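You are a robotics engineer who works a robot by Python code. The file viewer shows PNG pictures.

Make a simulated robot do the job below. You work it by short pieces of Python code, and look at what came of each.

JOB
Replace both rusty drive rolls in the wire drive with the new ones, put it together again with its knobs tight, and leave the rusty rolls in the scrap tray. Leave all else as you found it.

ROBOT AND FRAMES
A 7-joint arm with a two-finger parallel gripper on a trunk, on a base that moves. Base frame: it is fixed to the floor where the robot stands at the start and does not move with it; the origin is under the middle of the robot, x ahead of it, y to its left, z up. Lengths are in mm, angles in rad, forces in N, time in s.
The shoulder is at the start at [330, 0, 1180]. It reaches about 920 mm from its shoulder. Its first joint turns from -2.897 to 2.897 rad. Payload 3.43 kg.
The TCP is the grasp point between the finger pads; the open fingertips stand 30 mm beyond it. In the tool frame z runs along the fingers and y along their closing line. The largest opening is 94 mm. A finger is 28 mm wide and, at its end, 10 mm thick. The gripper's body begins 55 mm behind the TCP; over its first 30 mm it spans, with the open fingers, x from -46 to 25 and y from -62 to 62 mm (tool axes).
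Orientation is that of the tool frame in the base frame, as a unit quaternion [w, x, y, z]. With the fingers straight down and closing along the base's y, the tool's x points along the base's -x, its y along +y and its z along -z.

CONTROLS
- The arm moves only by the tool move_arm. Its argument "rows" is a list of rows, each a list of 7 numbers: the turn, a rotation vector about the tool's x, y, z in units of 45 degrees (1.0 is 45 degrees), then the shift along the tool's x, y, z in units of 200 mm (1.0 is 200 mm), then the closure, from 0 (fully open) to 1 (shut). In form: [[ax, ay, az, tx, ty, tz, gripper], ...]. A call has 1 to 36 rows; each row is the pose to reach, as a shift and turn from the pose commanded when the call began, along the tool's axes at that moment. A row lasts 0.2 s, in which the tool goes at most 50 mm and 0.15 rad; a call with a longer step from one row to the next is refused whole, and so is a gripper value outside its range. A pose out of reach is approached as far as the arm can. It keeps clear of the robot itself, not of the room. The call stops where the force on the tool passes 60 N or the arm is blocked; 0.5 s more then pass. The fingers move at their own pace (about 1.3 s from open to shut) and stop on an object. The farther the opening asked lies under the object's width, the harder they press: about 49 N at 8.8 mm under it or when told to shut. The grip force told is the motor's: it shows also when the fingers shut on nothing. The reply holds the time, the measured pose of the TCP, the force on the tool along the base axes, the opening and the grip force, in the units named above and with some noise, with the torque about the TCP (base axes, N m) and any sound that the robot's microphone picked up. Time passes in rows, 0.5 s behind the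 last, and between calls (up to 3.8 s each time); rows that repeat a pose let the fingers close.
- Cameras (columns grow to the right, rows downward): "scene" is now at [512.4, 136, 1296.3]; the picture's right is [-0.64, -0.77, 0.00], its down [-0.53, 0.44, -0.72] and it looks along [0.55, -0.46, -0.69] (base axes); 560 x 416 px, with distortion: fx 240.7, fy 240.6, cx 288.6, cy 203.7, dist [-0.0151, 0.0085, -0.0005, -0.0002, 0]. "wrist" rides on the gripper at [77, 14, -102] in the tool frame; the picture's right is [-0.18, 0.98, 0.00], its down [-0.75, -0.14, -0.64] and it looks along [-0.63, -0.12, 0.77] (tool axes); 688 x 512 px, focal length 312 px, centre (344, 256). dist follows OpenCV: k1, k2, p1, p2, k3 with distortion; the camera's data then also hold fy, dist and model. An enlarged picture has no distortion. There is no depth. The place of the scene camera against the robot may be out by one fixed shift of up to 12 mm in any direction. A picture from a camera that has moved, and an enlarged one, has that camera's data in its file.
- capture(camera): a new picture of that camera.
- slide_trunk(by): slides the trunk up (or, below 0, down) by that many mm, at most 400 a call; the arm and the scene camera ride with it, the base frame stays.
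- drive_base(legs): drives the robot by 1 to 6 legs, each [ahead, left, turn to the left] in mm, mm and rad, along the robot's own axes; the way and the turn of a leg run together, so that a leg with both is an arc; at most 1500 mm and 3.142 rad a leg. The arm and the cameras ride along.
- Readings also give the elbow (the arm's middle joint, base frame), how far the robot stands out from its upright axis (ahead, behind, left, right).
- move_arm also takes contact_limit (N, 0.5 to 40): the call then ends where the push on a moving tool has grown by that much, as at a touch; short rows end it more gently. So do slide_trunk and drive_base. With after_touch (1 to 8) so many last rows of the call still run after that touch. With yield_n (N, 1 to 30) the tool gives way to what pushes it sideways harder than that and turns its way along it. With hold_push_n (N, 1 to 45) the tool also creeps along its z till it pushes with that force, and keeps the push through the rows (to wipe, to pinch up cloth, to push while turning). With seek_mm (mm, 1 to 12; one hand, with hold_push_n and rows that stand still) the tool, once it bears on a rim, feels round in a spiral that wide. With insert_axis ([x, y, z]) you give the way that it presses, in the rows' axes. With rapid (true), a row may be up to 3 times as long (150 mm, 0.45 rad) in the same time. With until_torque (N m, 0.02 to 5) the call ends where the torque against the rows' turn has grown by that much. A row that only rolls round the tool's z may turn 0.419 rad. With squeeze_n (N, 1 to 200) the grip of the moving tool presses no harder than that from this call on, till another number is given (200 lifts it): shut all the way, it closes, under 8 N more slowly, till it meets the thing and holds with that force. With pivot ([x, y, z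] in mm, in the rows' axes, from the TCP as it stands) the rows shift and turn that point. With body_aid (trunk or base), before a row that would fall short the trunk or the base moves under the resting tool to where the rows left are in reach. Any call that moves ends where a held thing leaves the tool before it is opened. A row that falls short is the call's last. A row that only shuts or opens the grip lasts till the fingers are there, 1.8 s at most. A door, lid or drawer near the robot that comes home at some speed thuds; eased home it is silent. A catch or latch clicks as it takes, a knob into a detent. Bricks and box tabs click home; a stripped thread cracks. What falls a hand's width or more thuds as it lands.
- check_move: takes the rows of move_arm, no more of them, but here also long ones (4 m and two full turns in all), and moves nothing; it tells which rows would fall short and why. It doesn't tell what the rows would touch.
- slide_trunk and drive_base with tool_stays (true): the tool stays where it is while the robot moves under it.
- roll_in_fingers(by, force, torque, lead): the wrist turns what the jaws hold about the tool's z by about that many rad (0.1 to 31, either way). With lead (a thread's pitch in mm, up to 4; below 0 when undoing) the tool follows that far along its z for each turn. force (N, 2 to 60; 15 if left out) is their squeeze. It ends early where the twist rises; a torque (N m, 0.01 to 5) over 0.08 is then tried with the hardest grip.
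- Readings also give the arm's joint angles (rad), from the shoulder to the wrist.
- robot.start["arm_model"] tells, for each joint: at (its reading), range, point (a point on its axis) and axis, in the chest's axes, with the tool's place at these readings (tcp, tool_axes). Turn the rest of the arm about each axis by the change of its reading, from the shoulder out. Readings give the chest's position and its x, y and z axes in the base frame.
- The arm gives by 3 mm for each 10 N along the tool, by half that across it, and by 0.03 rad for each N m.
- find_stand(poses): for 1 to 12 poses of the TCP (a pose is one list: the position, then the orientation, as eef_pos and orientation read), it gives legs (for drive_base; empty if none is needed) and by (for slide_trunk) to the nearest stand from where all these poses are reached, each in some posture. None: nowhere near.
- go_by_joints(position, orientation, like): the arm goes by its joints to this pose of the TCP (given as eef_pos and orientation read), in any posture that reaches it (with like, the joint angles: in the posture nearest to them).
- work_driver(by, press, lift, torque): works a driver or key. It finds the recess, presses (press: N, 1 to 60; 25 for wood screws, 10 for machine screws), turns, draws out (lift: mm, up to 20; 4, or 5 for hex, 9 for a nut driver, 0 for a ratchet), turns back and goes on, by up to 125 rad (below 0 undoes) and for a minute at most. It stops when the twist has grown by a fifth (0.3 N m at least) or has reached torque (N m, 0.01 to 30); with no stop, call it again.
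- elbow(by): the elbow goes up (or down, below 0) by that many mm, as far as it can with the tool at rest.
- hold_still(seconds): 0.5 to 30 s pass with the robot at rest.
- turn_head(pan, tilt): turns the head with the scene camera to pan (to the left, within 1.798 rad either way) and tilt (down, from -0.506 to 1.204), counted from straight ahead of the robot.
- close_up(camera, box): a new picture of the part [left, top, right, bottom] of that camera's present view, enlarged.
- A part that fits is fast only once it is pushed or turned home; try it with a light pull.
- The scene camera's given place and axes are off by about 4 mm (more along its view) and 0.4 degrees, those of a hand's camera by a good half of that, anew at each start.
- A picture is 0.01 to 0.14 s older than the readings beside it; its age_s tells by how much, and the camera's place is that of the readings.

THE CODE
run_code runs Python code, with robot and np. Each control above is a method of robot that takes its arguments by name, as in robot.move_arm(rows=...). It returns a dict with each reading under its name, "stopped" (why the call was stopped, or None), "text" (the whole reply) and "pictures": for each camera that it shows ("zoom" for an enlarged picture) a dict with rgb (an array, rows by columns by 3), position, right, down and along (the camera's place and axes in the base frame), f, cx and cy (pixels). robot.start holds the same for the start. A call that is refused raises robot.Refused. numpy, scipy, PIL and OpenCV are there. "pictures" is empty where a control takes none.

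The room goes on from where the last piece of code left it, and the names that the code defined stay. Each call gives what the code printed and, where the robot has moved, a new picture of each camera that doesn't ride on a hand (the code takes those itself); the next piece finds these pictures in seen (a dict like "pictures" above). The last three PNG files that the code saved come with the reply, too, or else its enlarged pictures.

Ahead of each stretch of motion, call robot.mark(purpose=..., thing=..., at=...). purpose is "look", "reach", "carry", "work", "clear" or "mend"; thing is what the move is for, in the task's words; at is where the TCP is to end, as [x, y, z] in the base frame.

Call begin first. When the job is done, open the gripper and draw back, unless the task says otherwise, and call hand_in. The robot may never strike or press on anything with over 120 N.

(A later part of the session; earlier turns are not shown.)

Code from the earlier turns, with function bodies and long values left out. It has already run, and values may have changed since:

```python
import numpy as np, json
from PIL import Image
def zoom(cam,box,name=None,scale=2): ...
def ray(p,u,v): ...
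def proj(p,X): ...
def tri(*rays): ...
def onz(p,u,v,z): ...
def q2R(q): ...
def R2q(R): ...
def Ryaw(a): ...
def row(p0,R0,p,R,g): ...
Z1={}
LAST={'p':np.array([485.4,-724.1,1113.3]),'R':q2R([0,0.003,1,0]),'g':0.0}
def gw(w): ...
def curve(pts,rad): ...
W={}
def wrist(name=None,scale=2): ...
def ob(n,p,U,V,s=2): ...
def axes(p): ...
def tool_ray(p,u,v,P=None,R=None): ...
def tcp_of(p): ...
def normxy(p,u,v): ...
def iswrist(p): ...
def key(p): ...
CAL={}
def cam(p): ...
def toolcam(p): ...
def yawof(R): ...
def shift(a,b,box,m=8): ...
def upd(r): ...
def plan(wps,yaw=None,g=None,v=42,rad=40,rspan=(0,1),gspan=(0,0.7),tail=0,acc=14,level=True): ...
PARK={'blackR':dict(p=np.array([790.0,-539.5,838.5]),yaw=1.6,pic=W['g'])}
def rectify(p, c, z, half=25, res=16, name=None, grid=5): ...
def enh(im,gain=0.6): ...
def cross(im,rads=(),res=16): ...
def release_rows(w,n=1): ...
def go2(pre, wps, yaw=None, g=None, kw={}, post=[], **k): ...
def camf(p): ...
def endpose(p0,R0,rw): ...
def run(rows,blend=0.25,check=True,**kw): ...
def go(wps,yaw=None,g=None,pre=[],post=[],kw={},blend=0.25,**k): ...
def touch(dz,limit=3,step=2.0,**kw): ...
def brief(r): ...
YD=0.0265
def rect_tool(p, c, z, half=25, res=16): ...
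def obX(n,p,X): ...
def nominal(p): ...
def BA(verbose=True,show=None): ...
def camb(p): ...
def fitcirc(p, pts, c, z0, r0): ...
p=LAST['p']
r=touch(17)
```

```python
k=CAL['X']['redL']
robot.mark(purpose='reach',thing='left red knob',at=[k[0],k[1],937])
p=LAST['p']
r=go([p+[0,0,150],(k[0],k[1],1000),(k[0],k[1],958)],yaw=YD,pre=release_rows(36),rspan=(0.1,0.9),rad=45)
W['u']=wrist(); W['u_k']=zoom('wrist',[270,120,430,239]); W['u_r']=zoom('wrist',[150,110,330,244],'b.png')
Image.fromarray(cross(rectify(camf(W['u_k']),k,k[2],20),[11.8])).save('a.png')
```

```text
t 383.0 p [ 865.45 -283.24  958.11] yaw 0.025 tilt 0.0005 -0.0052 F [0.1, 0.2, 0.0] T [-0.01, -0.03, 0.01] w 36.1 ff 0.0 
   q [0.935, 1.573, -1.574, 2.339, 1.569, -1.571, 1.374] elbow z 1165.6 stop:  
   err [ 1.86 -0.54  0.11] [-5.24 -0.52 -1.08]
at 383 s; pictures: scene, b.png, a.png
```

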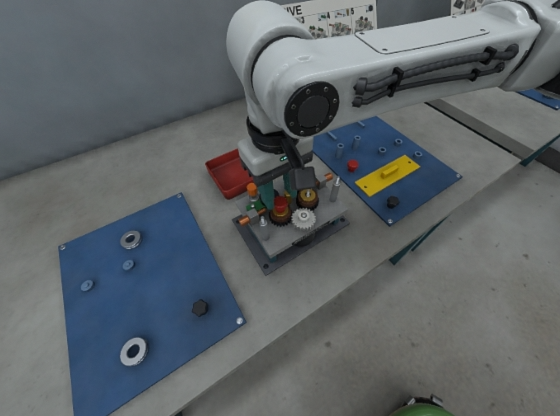

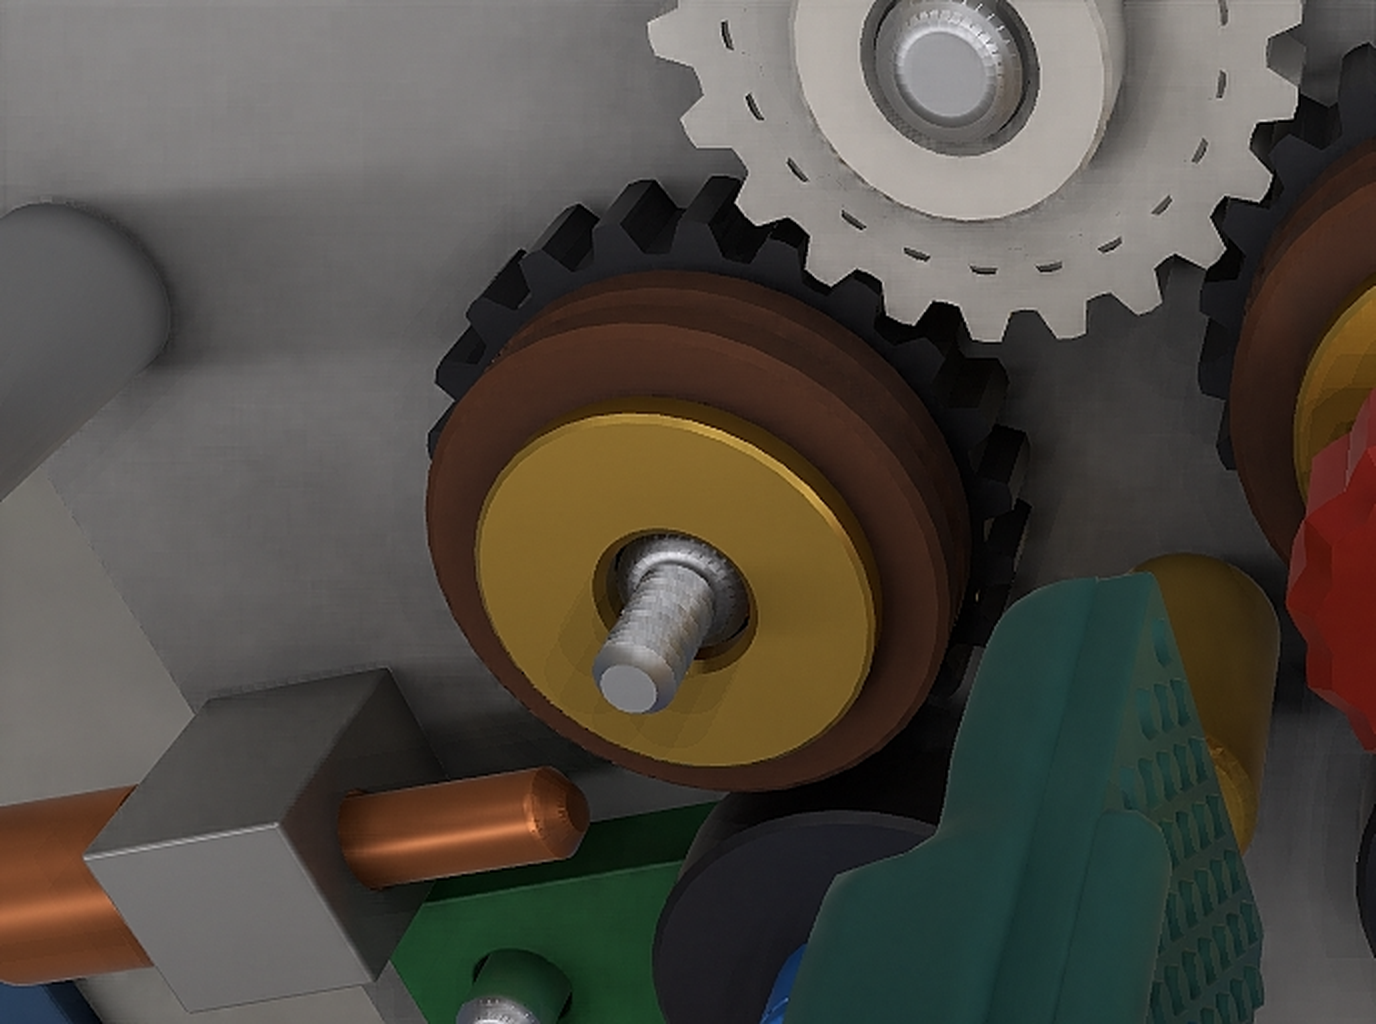

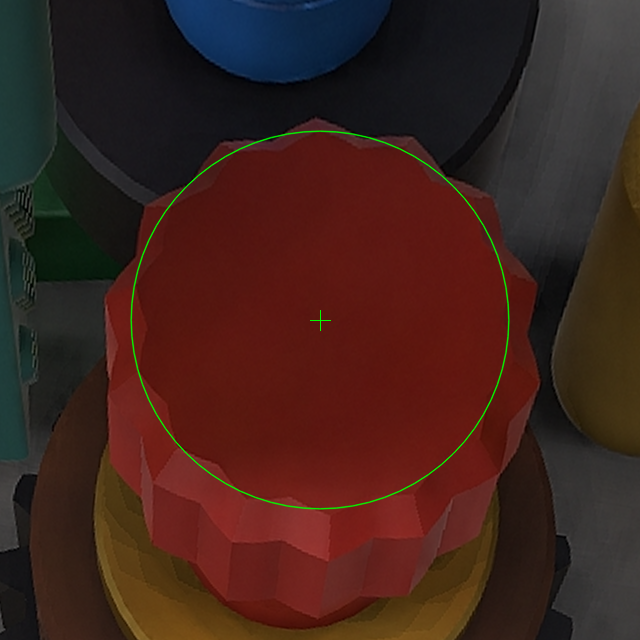

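```python
ob('spinR',W['u_r'],628,689); ob('spinR',Z1['t'],639,320); ob('motor',W['u_r'],944,71); ob('motor',Z1['t'],586,603); ob('studL',Z1['t'],90,641); ob('studR',Z1['t'],997,161); ob('pinR',Z1['t'],665,146)
obX('redL',W['u_k'],k)
r=go([(k[0],k[1],950),(k[0],k[1],937)],yaw=YD,v=10,rad=5)
robot.mark(purpose='work',thing='left red knob (unscrew)',at=[k[0],k[1],945])
r=upd(robot.roll_in_fingers(by=-31,force=20,torque=1.5,lead=-1.0)); brief(r)
if r['stopped'] is None:
    r=upd(robot.roll_in_fingers(by=-31,force=20,lead=-1.0)); brief(r)
W['v_k']=zoom('wrist',[280,150,420,254])
Image.fromarray(cross(rect_tool(W['v_k'],(0,0),16.5,20),[11.8])).save('a.png')
```

```text
t 384.1 p [ 864.9  -283.16  937.65] yaw 0.026 tilt 0.0051 0.0030 F [-0.3, -0.3, 0.6] T [0.01, -0.03, 0.02] w 36.1 ff 0.2 
   q [0.941, 1.536, -1.623, 2.34, 1.504, -1.555, 1.372] elbow z 1149.6 stop:  
   err [ 1.31 -0.46  0.65] [ 2.98 -5.05 -0.36]
t 447.5 p [ 863.16 -283.01  939.  ] yaw 4.040 tilt -0.0057 -0.0071 F [0.3, 0.4, 0.4] T [-0.03, 0.0, -0.01] w 41.2 ff 0.0 
   q [0.929, 1.346, -1.496, 2.34, 1.463, -1.787, -2.653] elbow z 1080.3 stop:  {'mean force': [0.2, 0.26, 0.51], 'fingers rolled': -16.581, 'strokes': 6}
t 489.4 p [ 862.86 -281.82  946.37] yaw 4.036 tilt 0.0012 -0.0081 F [-1.1, 0.9, -0.4] T [0.0, 0.0, -0.03] w 26.0 ff 18.4 
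   q [0.929, 1.4, -1.503, 2.344, 1.492, -1.747, -2.637] elbow z 1101.6 stop: it has come off its thread and is still held {'fingers rolled': -9.425, 'strokes': 4}
at 489 s; pictures: scene, a.png
```

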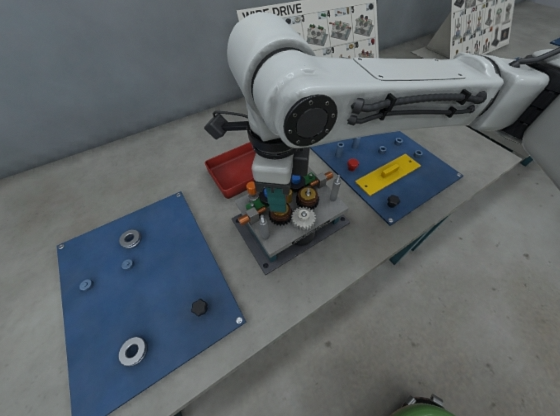

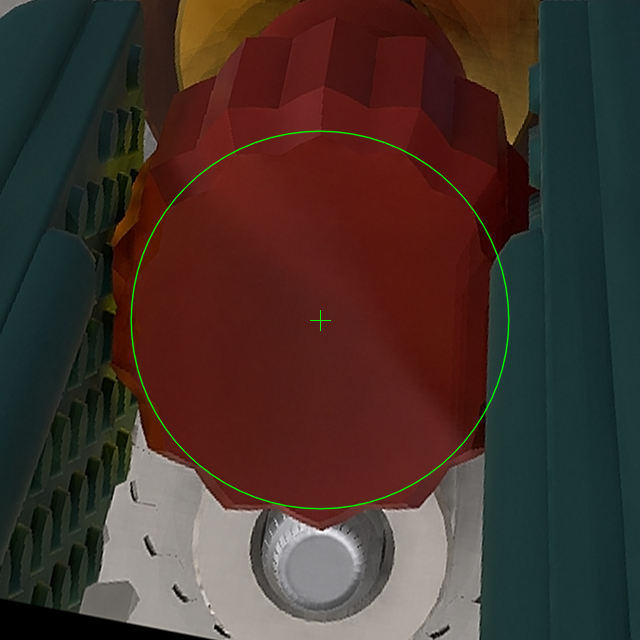

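```python
LAST['g']=1.0
robot.mark(purpose='carry',thing='left red knob',at=[880,-75,848])
p=LAST['p']
r=go([p+[0,0,55],(880,-75,1000),(880,-75,859)],yaw=2.1,rspan=(0.08,0.95),rad=40,kw=dict(squeeze_n=20))
r=touch(17)
PARK['redL']=dict(p=LAST['m'].copy(),yaw=LAST['yaw'],pic=zoom('wrist',[280,150,420,254]))
W['w']=wrist('a.png')
```

```text
t 493.4 p [880.13 -75.24 858.88] yaw 2.103 tilt 0.0052 -0.0048 F [-0.1, -0.3, -0.2] T [-0.02, -0.02, -0.01] w 26.0 ff 18.0 
   q [0.377, 1.384, -1.709, 2.033, 1.339, -1.538, -0.435] elbow z 1083.5 stop:  
   err [ 0.13 -0.24 -0.12] [-4.8  -5.21  2.95]
t 495.6 p [880.78 -76.67 846.92] yaw 2.104 tilt 0.0049 -0.0029 F [-0.3, 0.3, 2.3] T [0.07, 0.02, -0.02] w 26.0 ff 18.8 
   q [0.377, 1.367, -1.726, 2.021, 1.316, -1.527, -0.443] elbow z 1078.6 stop: stopped in row 8: the force on the tool changed by as much as was asked; the commanded pose now lies on the row's line, as far along as the tool got
at 496 s; pictures: scene, a.png
```

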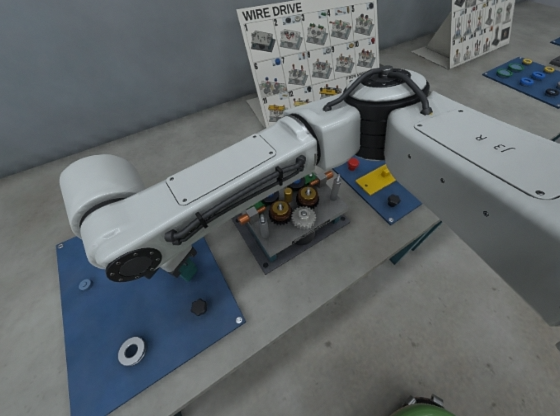

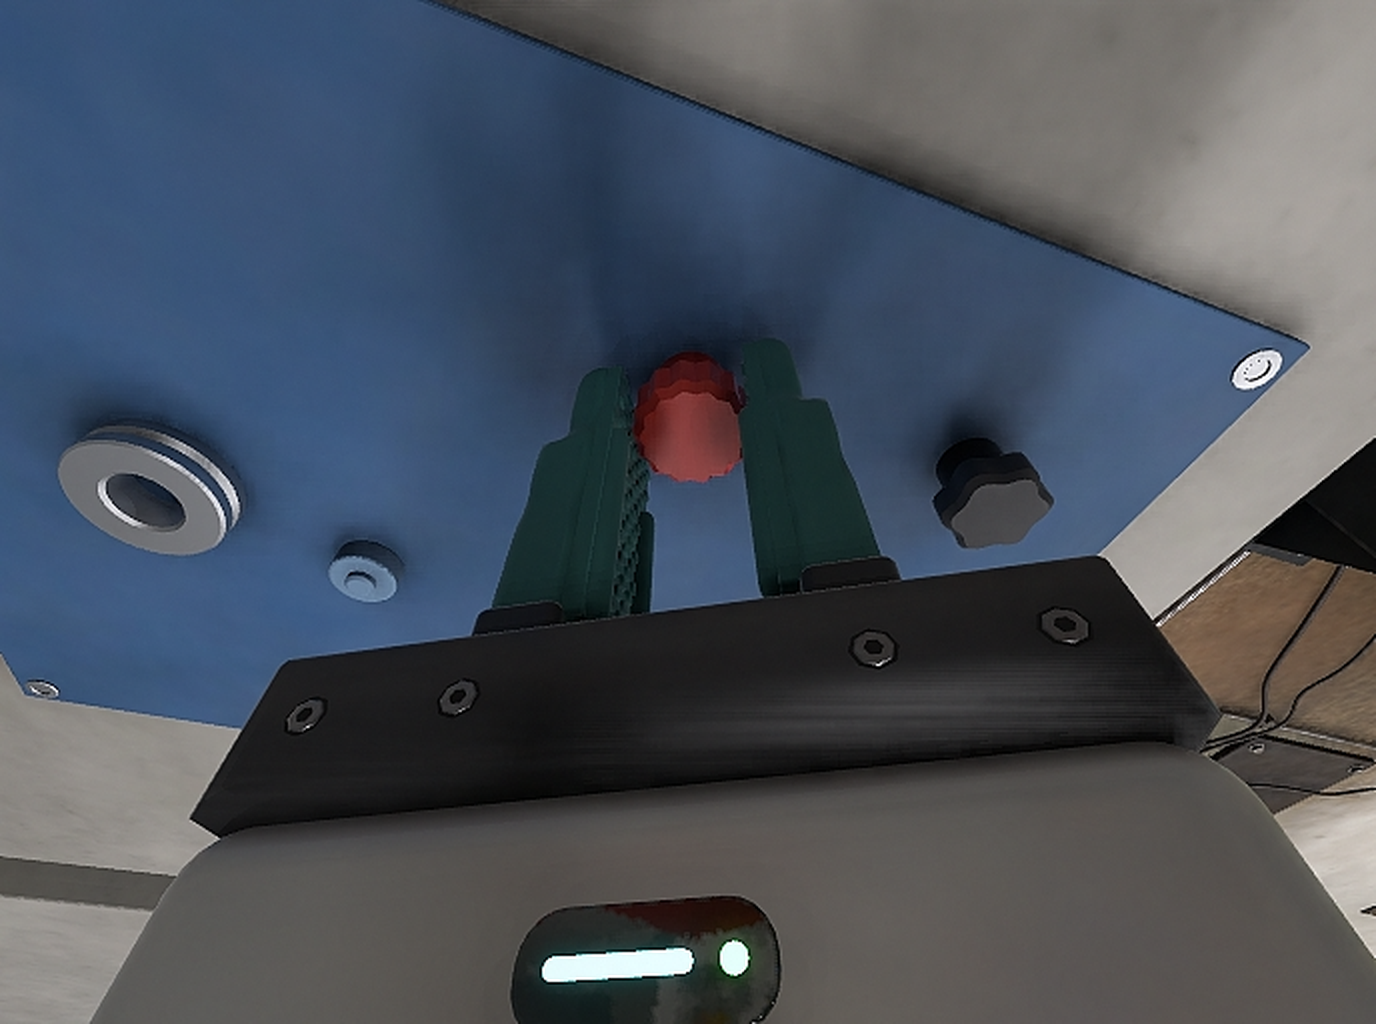

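```python
W['w_m']=zoom('wrist',[15,190,215,339],'b.png')
k=CAL['X']['redL']
robot.mark(purpose='reach',thing='left washer',at=[k[0],k[1],921])
p=LAST['p']
r=go([p+[0,0,150],(k[0],k[1],1000),(k[0],k[1],945)],yaw=YD-0.04,g=gw(38),pre=release_rows(36),rspan=(0.1,0.85),rad=45,acc=10)
W['x']=wrist(); W['x_k']=zoom('wrist',[270,110,430,229])
Image.fromarray(np.hstack([cross(rectify(camf(W['x_k']),k,894,22),[14.6]),cross(rectify(camf(W['x_k']),k,905,22),[2])])).save('a.png')
```

```text
t 501.6 p [ 862.69 -284.2   944.27] yaw -0.018 tilt -0.0020 0.0036 F [-0.3, -0.6, 0.5] T [-0.01, 0.01, 0.0] w 37.2 ff 0.0 
   q [0.941, 1.494, -1.51, 2.346, 1.562, -1.665, 1.417] elbow z 1117.5 stop:  
   err [-0.91 -1.5  -0.73] [ 3.59  1.97 -4.03]
at 502 s; pictures: scene, b.png, a.png
```

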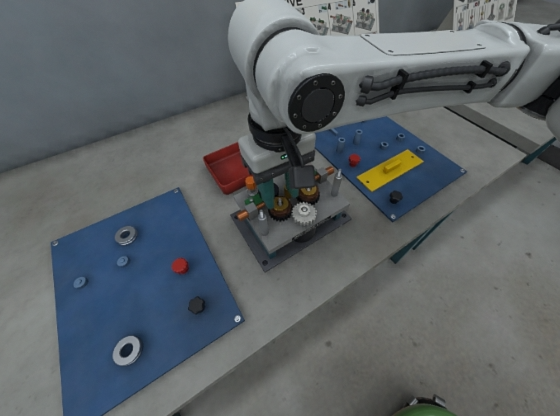

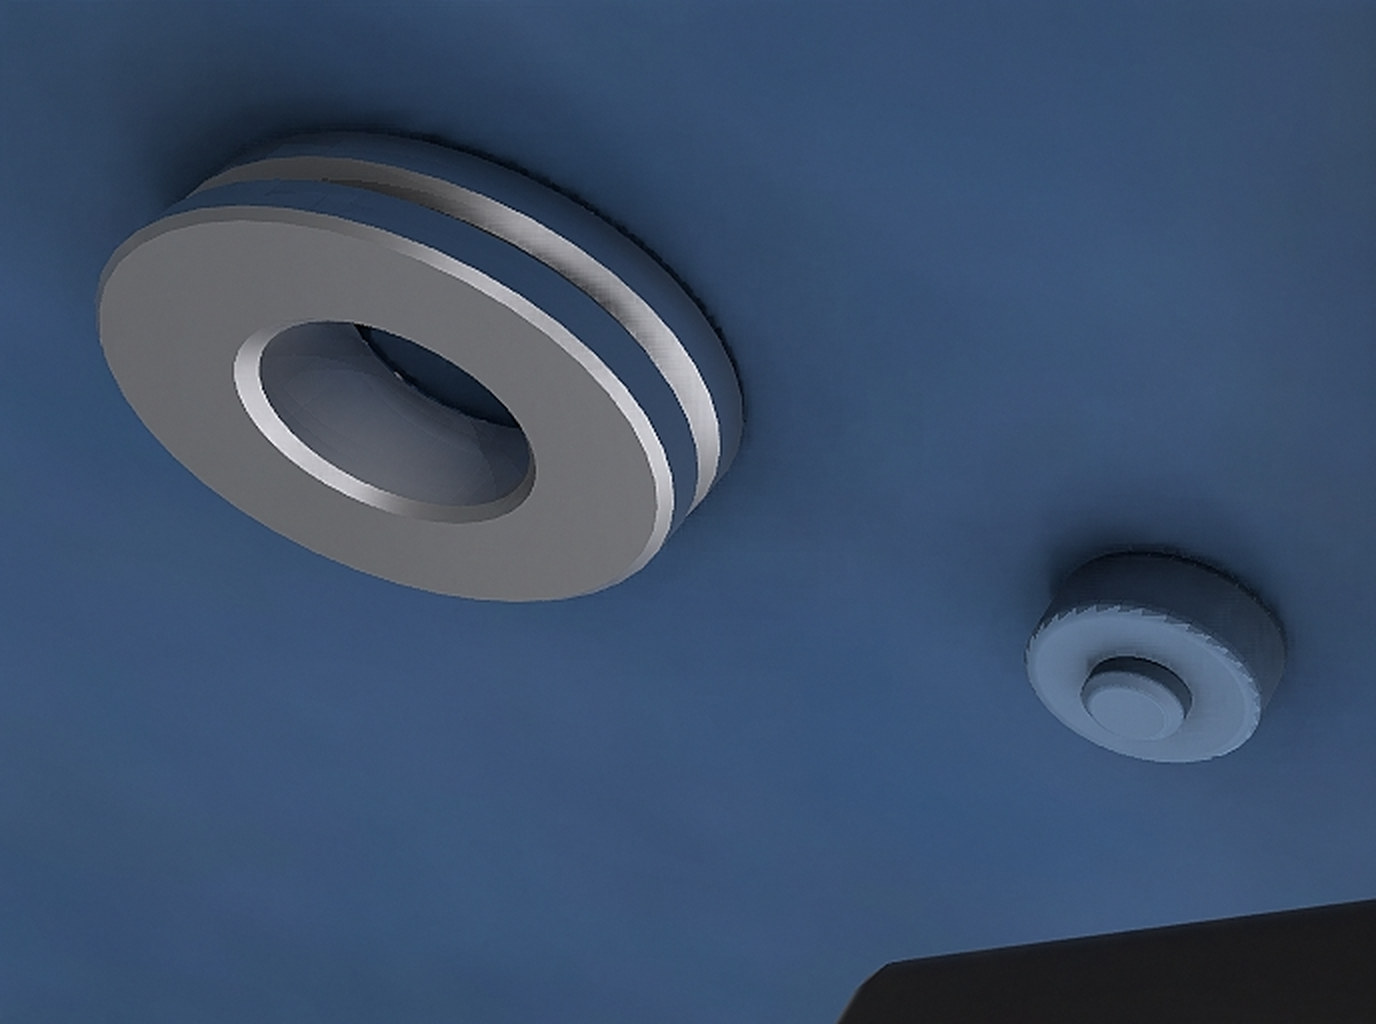

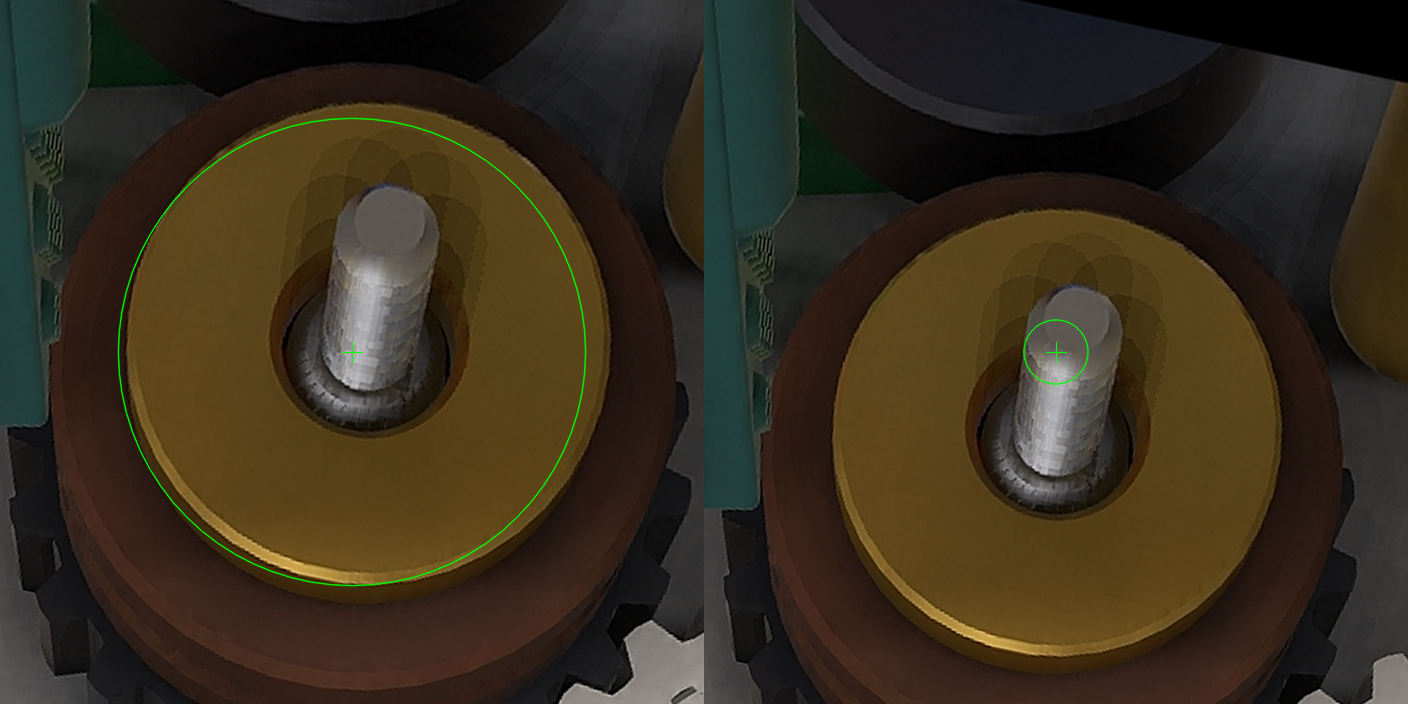

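```python
print(LAST['r']['chest position'])
r=go([(864.3,-283.0,936),(864.3,-283.0,921)],yaw=YD-0.04,v=4.5,acc=4,rad=5,kw=dict(contact_limit=3))
W['y_k']=zoom('wrist',[270,140,430,259])
Image.fromarray(cross(rect_tool(W['y_k'],(0,0),LAST['m'][2]-894,24),[14.6,6.25])).save('a.png')
Z1['y']=zoom('scene',[235,170,328,239],'b.png')
```

```text
[459.7, -311.3, 1143.6]
t 503.5 p [ 864.54 -283.24  922.29] yaw -0.018 tilt -0.0029 0.0036 F [-0.6, 0.3, 2.0] T [-0.06, 0.05, -0.08] w 37.2 ff 0.0 
   q [0.939, 1.459, -1.564, 2.339, 1.499, -1.651, 1.41] elbow z 1102.8 stop: stopped in row 6: the force on the tool changed by as much as was asked; the commanded pose now lies on the row's line, as far along as the tool got
at 504 s; pictures: scene, a.png, b.png
```

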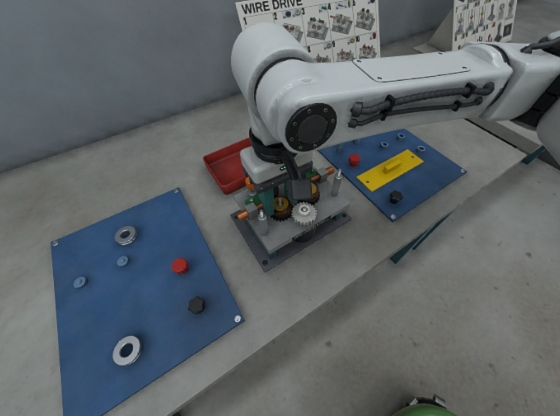

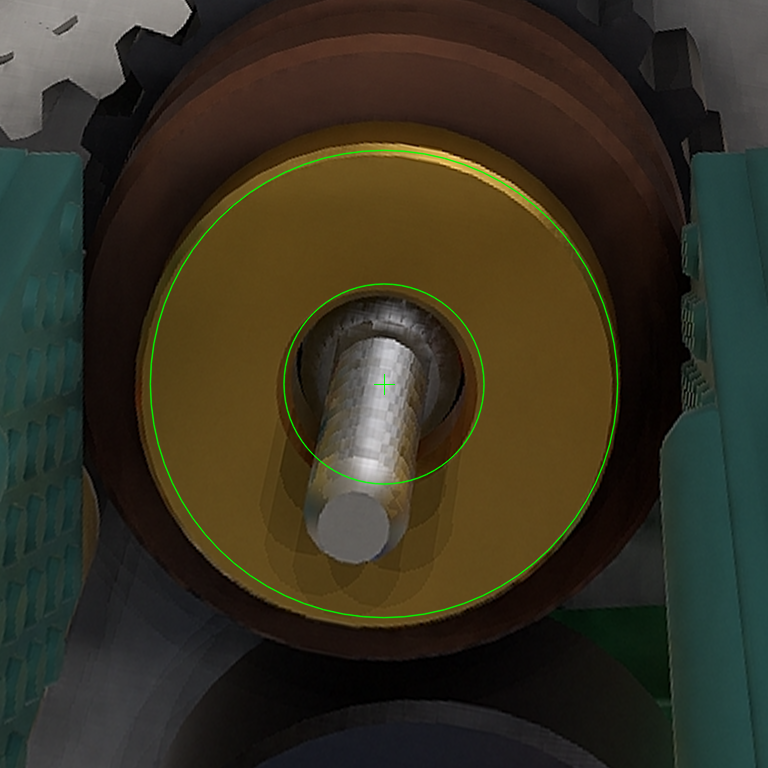

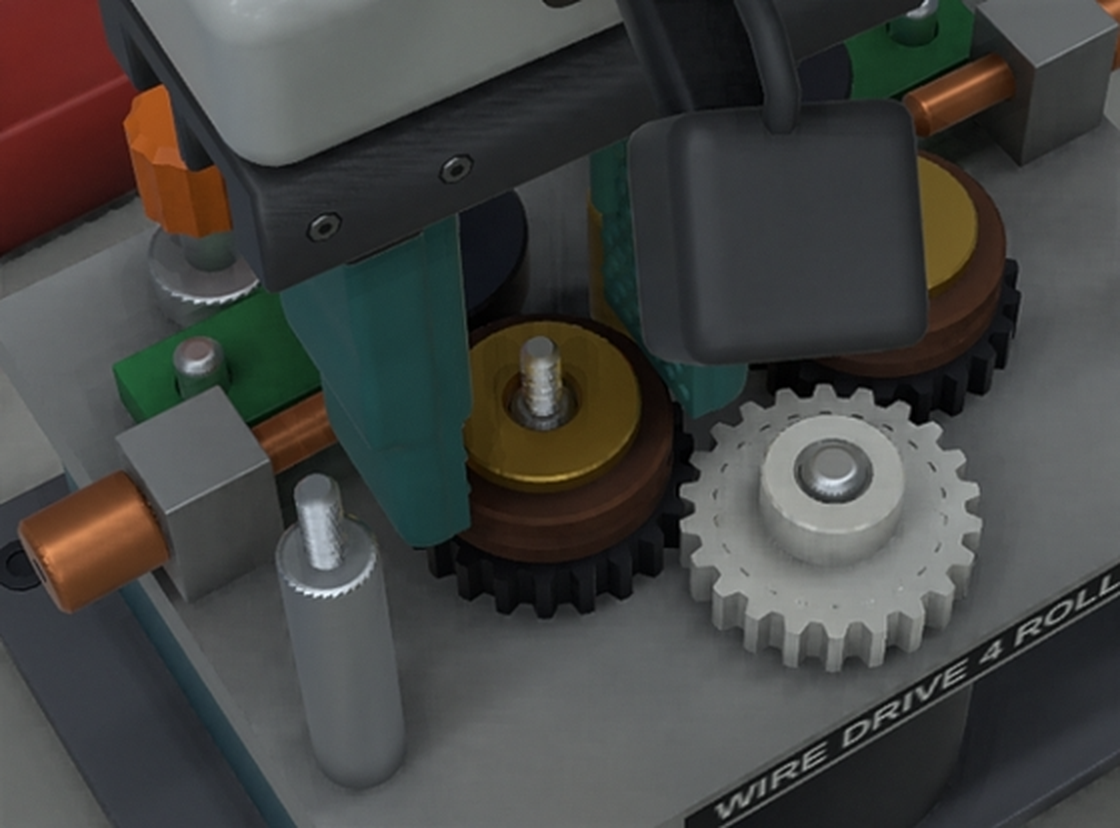

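```python
def grip(sq=20,d=(0,0,0),n=2):
    rw=row(LAST['p'],LAST['R'],LAST['p']+np.array(d,float),LAST['R'],LAST['g'])
    rows=([rw] if np.any(d) else [])+[rw[:6]+[1.0]]*n
    return run(rows,check=False,squeeze_n=sq)
def lift(steps,limit=10,**kw):
    p=LAST['p']; return run([row(p,LAST['R'],p+[0,0,d],LAST['R'],LAST['g']) for d in steps],check=False,contact_limit=limit,**kw)
r=grip(20,(0,0,0.6))
SEAT={'washL':dict(p=LAST['m'].copy(),yaw=LAST['yaw'],pic=zoom('wrist',[270,140,430,259]))}
robot.mark(purpose='carry',thing='left washer',at=[954,92,843])
r=lift([2,5,9,14,19,24])
W['z_k']=zoom('wrist',[270,140,430,259])
Image.fromarray(np.hstack([cross(rect_tool(SEAT['washL']['pic'],(0,0),27.3,22),[14.6,6.25]),cross(rect_tool(W['z_k'],(0,0),27.3,22),[14.6,6.25])])).save('a.png')
Z1['z']=zoom('scene',[235,170,328,239],'b.png')
```

```text
t 505.0 p [ 864.63 -281.9   922.81] yaw -0.018 tilt -0.0033 0.0038 F [-0.3, 0.6, 2.2] T [-0.02, 0.01, 0.02] w 29.2 ff 18.8 
   q [0.939, 1.459, -1.562, 2.337, 1.501, -1.651, 1.408] elbow z 1104.4 stop:  {'mean force': [-0.57, 0.18, 1.18]}
   err [ 0.09  1.34 -0.09] [0.16 0.39 0.31]
t 506.6 p [ 864.1  -282.06  947.96] yaw -0.018 tilt -0.0039 0.0036 F [-0.7, 0.1, 0.5] T [-0.01, -0.01, -0.01] w 29.2 ff 19.2 
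   q [0.934, 1.492, -1.497, 2.34, 1.569, -1.676, 1.417] elbow z 1117.6 stop:  
   err [-0.46  0.84  1.09] [-0.07  0.89 -0.  ]
at 507 s; pictures: scene, a.png, b.png
```

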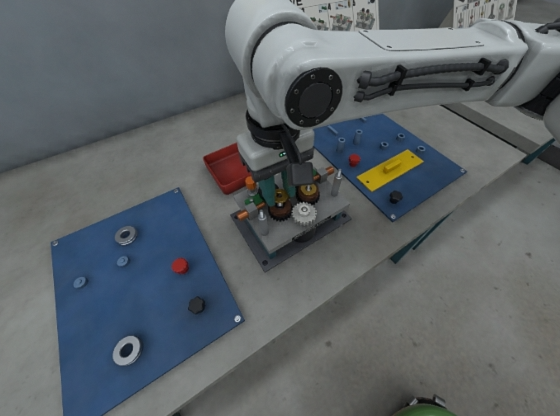

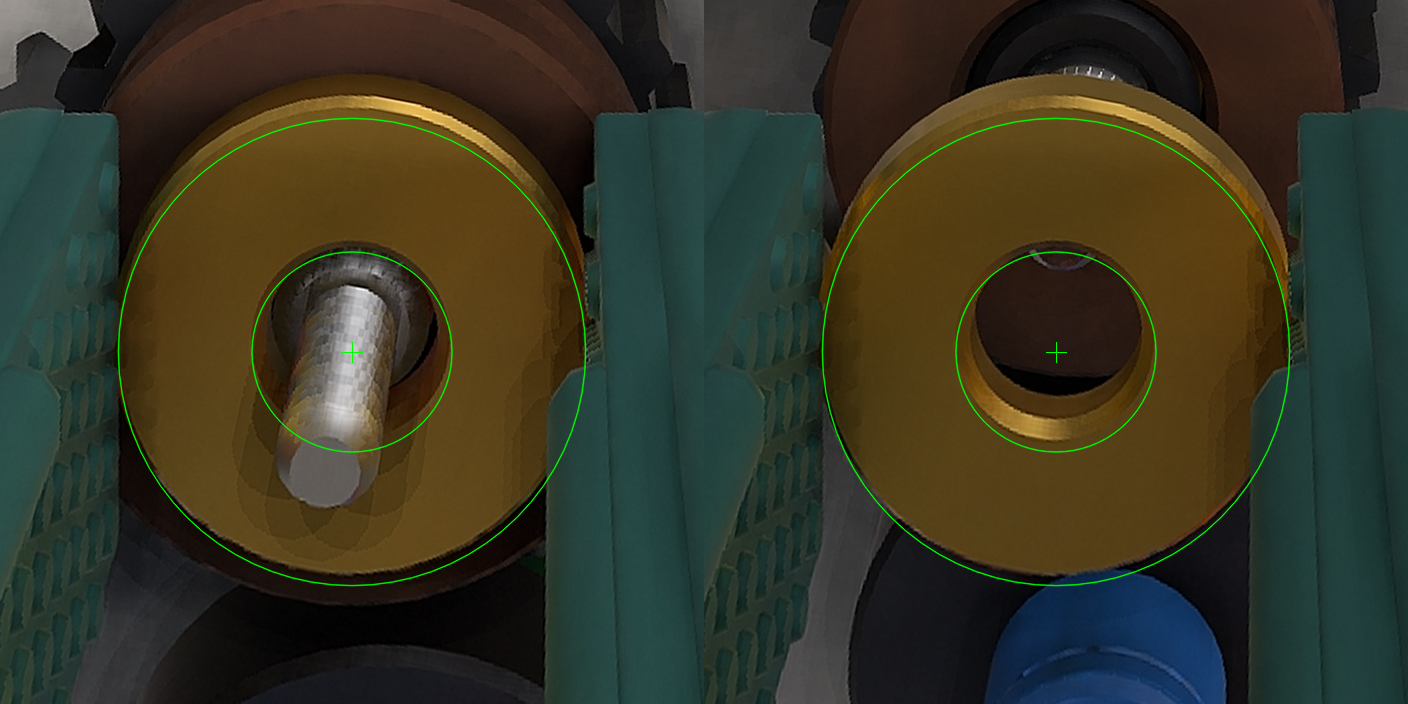

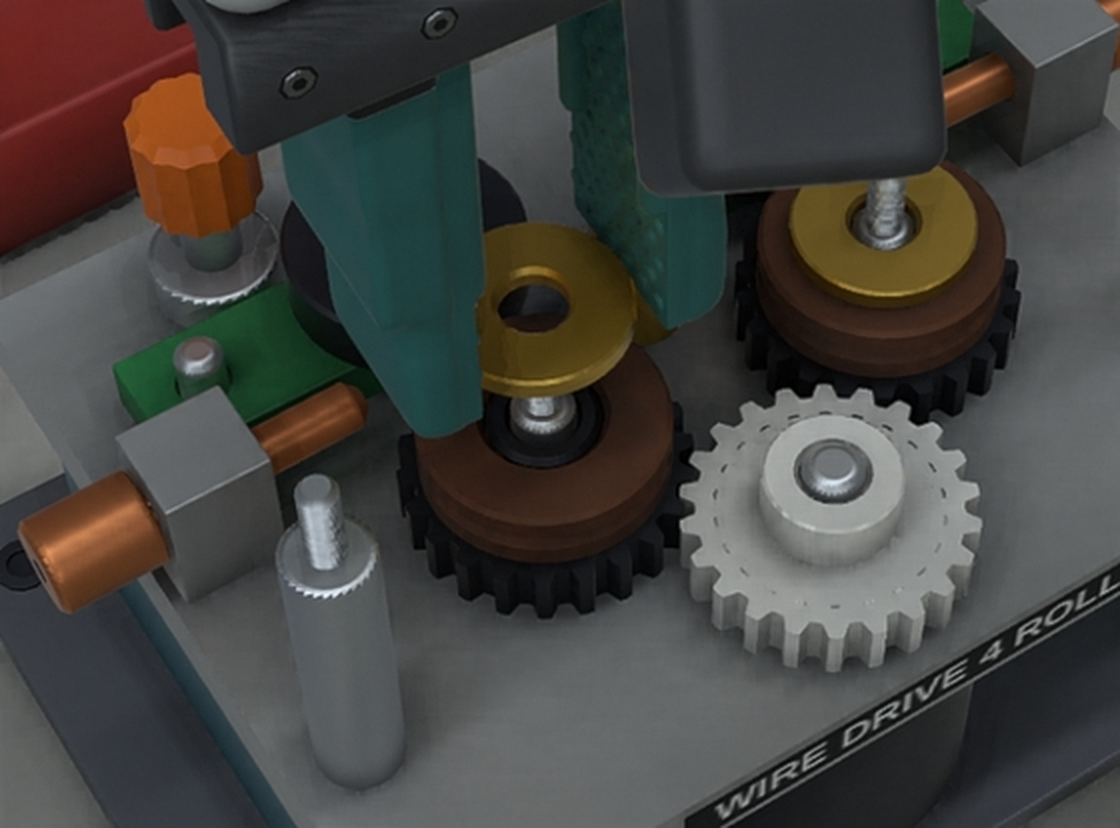

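```python
p=LAST['p']
r=go([p+[0,0,50],(954.3,92.3,990),(954.3,92.3,885)],yaw=0.0,rad=55,acc=10)
W['aa']=wrist('a.png'); W['aa_k']=zoom('wrist',[270,100,430,219])
k=CAL['X']['peg1']
Image.fromarray(cross(rectify(camf(W['aa_k']),k,k[2],20),[3.7])).save('b.png'); print(LAST['r']['elbow'])
```

```text
t 510.6 p [953.22  92.94 882.38] yaw -0.001 tilt -0.0008 -0.0007 F [0.3, 0.3, 0.6] T [0.0, 0.01, 0.02] w 29.2 ff 19.2 
   q [-0.143, 1.463, -1.581, 1.332, 1.47, -1.536, 1.473] elbow z 1102.5 stop:  
   err [-1.08  0.64 -2.62] [-0.73  0.8  -0.88]
[820.3, -222.7, 1102.5]
at 511 s; pictures: scene, a.png, b.png
```

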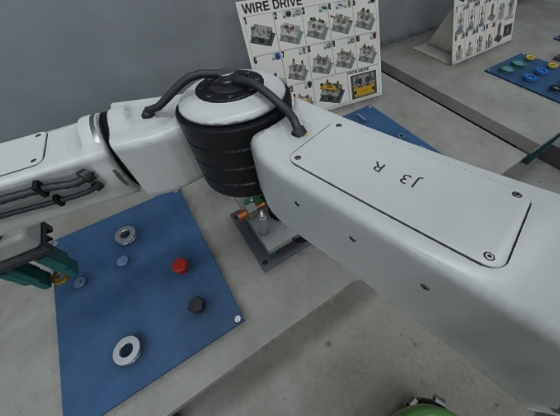

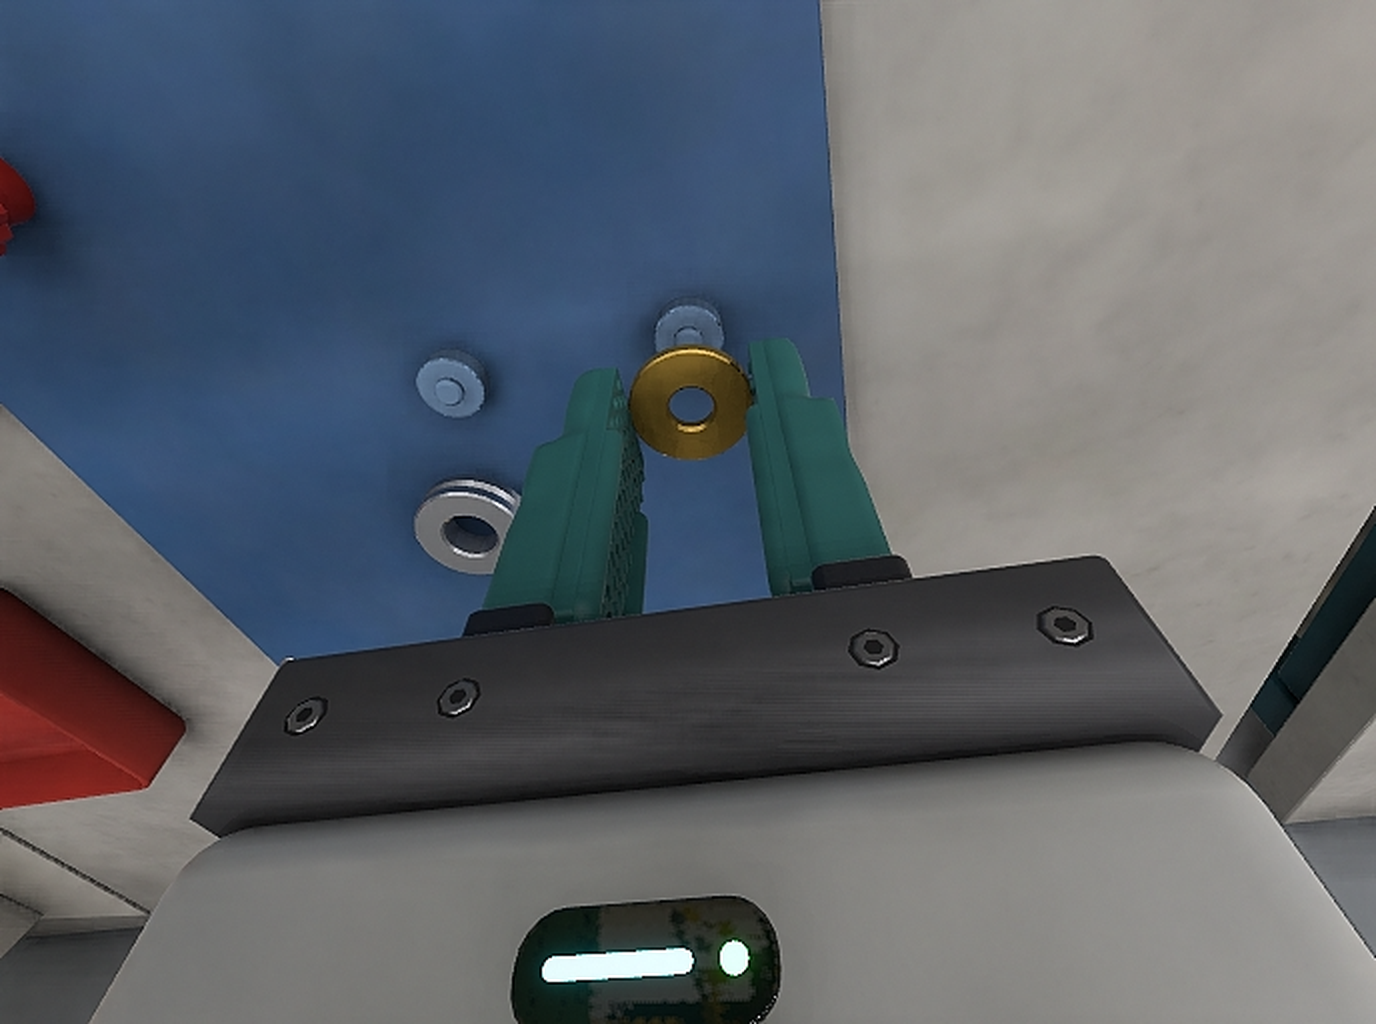

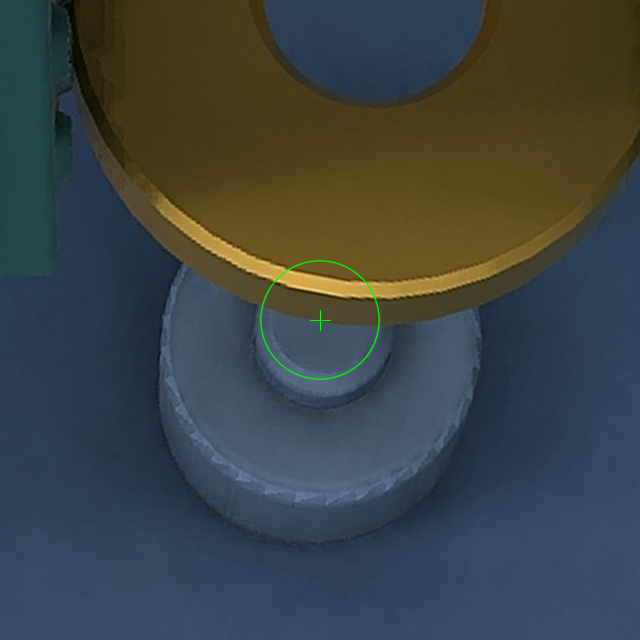

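```python
s=seen['scene']; e=np.array(LAST['r']['elbow'])
for z in (1150,1100,1060,1040,1020,1000): 
    d=(s['position']-e)[:2]; d/=np.linalg.norm(d); print(z,proj(s,[e[0]+45*d[0],e[1]+45*d[1],z]))
r=go([(954.9,92.2,870),(954.9,92.2,849.5)],yaw=0.0,v=10,acc=5,rad=5)
W['ab_k']=zoom('wrist',[270,140,430,259])
Image.fromarray(np.hstack([cross(rect_tool(W['ab_k'],(0.65,0),27.3,22),[14.6,6.25]),cross(rect_tool(W['ab_k'],(0.65,0),LAST['m'][2]-815.2,22),[3.45])])).save('a.png'); print(LAST['r']['elbow'])
```

```text
1150 [241.64 113.05]
1100 [251.1  166.45]
1060 [256.32 195.81]
1040 [258.43 207.61]
1020 [260.27 217.97]
1000 [261.91 227.13]
t 512.0 p [953.96  92.28 849.04] yaw -0.001 tilt -0.0012 -0.0010 F [-0.5, -0.5, -0.6] T [-0.01, 0.01, 0.01] w 29.2 ff 19.6 
   q [-0.148, 1.422, -1.621, 1.307, 1.44, -1.485, 1.461] elbow z 1086.3 stop:  
   err [-0.94  0.08 -0.46] [-0.95  1.24 -0.56]
[818.2, -220.8, 1086.3]
at 512 s; pictures: scene, a.png
```

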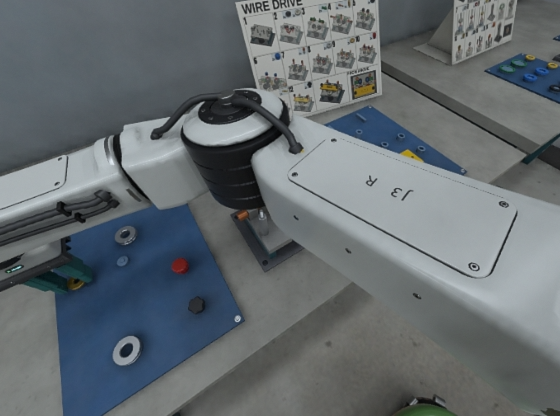

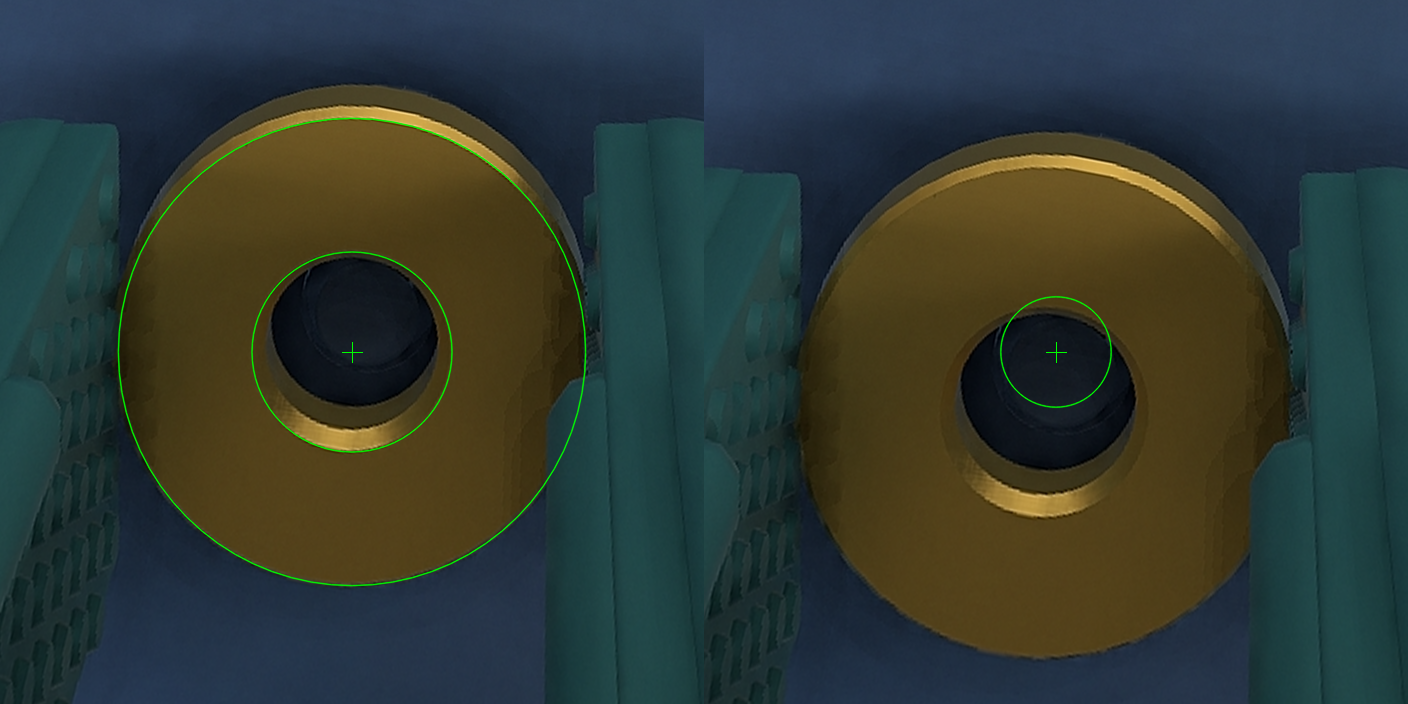

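```python
def touch2(dxy,dz,limit=3,step=1.5,**kw):
    n=int(np.ceil(dz/step)); p=LAST['p']
    rows=[row(p,LAST['R'],p+[dxy[0],dxy[1],-dz*(i+1)/n],LAST['R'],LAST['g']) for i in range(n)]
    return run(rows,check=False,contact_limit=limit,**kw)
r=touch2((0.6,0.3),9,limit=2.5,step=1.2)
W['ac_k']=zoom('wrist',[270,140,430,259])
Image.fromarray(cross(enh(rect_tool(W['ac_k'],(0.65,0),27.3,22)),[14.6,6.25])).save('a.png')
```

```text
t 514.0 p [954.58  92.55 844.55] yaw -0.001 tilt -0.0017 -0.0002 F [-0.4, -0.6, 2.6] T [-0.02, 0.01, 0.0] w 29.2 ff 19.1 
   q [-0.152, 1.415, -1.621, 1.297, 1.435, -1.48, 1.454] elbow z 1085.3 stop: stopped in row 7: the force on the tool changed by as much as was asked; the commanded pose now lies on the row's line, as far along as the tool got
at 514 s; pictures: scene, a.png
```

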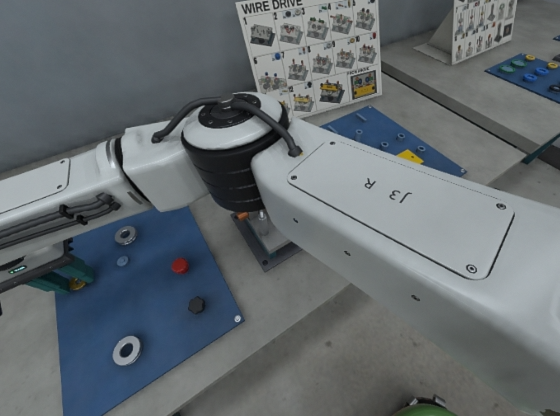

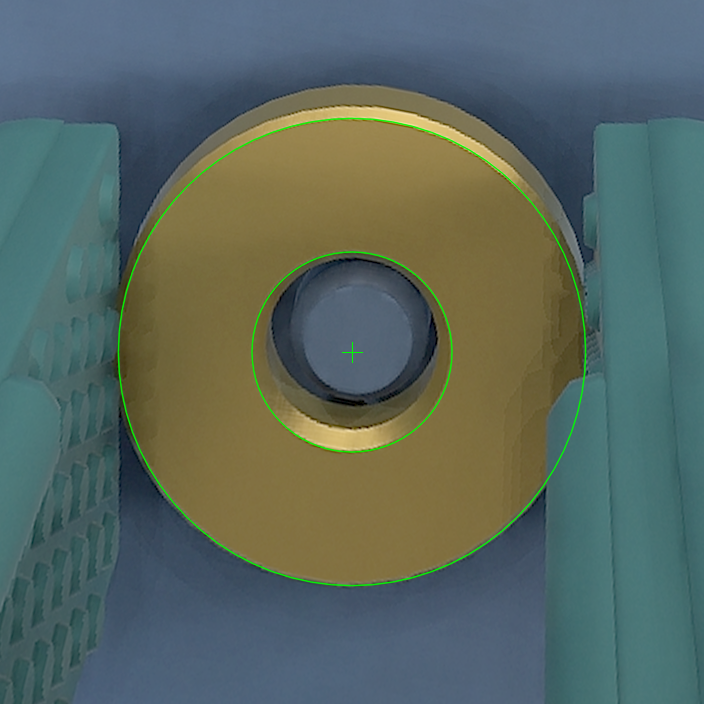

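```python
PARK['washL']=dict(p=LAST['m'].copy(),yaw=LAST['yaw'],pic=W['ac_k'])
SP={'L':np.array([863.7,-282.6]),'R':np.array([865.3,-346.8])}
k=SP['R']
robot.mark(purpose='reach',thing='right washer',at=[k[0],k[1],923])
p=LAST['p']
r=go([p+[0,0,150],(k[0],k[1],1000),(k[0],k[1],945)],yaw=YD+0.04,pre=release_rows(37),rspan=(0.1,0.85),rad=50,acc=10)
W['ad_k']=zoom('wrist',[270,110,430,229]); W['ad_l']=zoom('wrist',[380,70,580,219],'b.png')
Image.fromarray(cross(rectify(camf(W['ad_k']),k,895.5,22),[14.6,6.25])).save('a.png')
```

```text
t 518.6 p [ 865.72 -345.88  945.76] yaw 0.068 tilt 0.0032 -0.0051 F [-0.3, 0.1, -0.9] T [0.01, 0.02, 0.02] w 36.9 ff 0.2 
   q [1.089, 1.517, -1.527, 2.339, 1.56, -1.642, 1.175] elbow z 1130.2 stop:  
   err [0.42 0.92 0.76] [-5.12 -3.16  1.71]
at 519 s; pictures: scene, b.png, a.png
```

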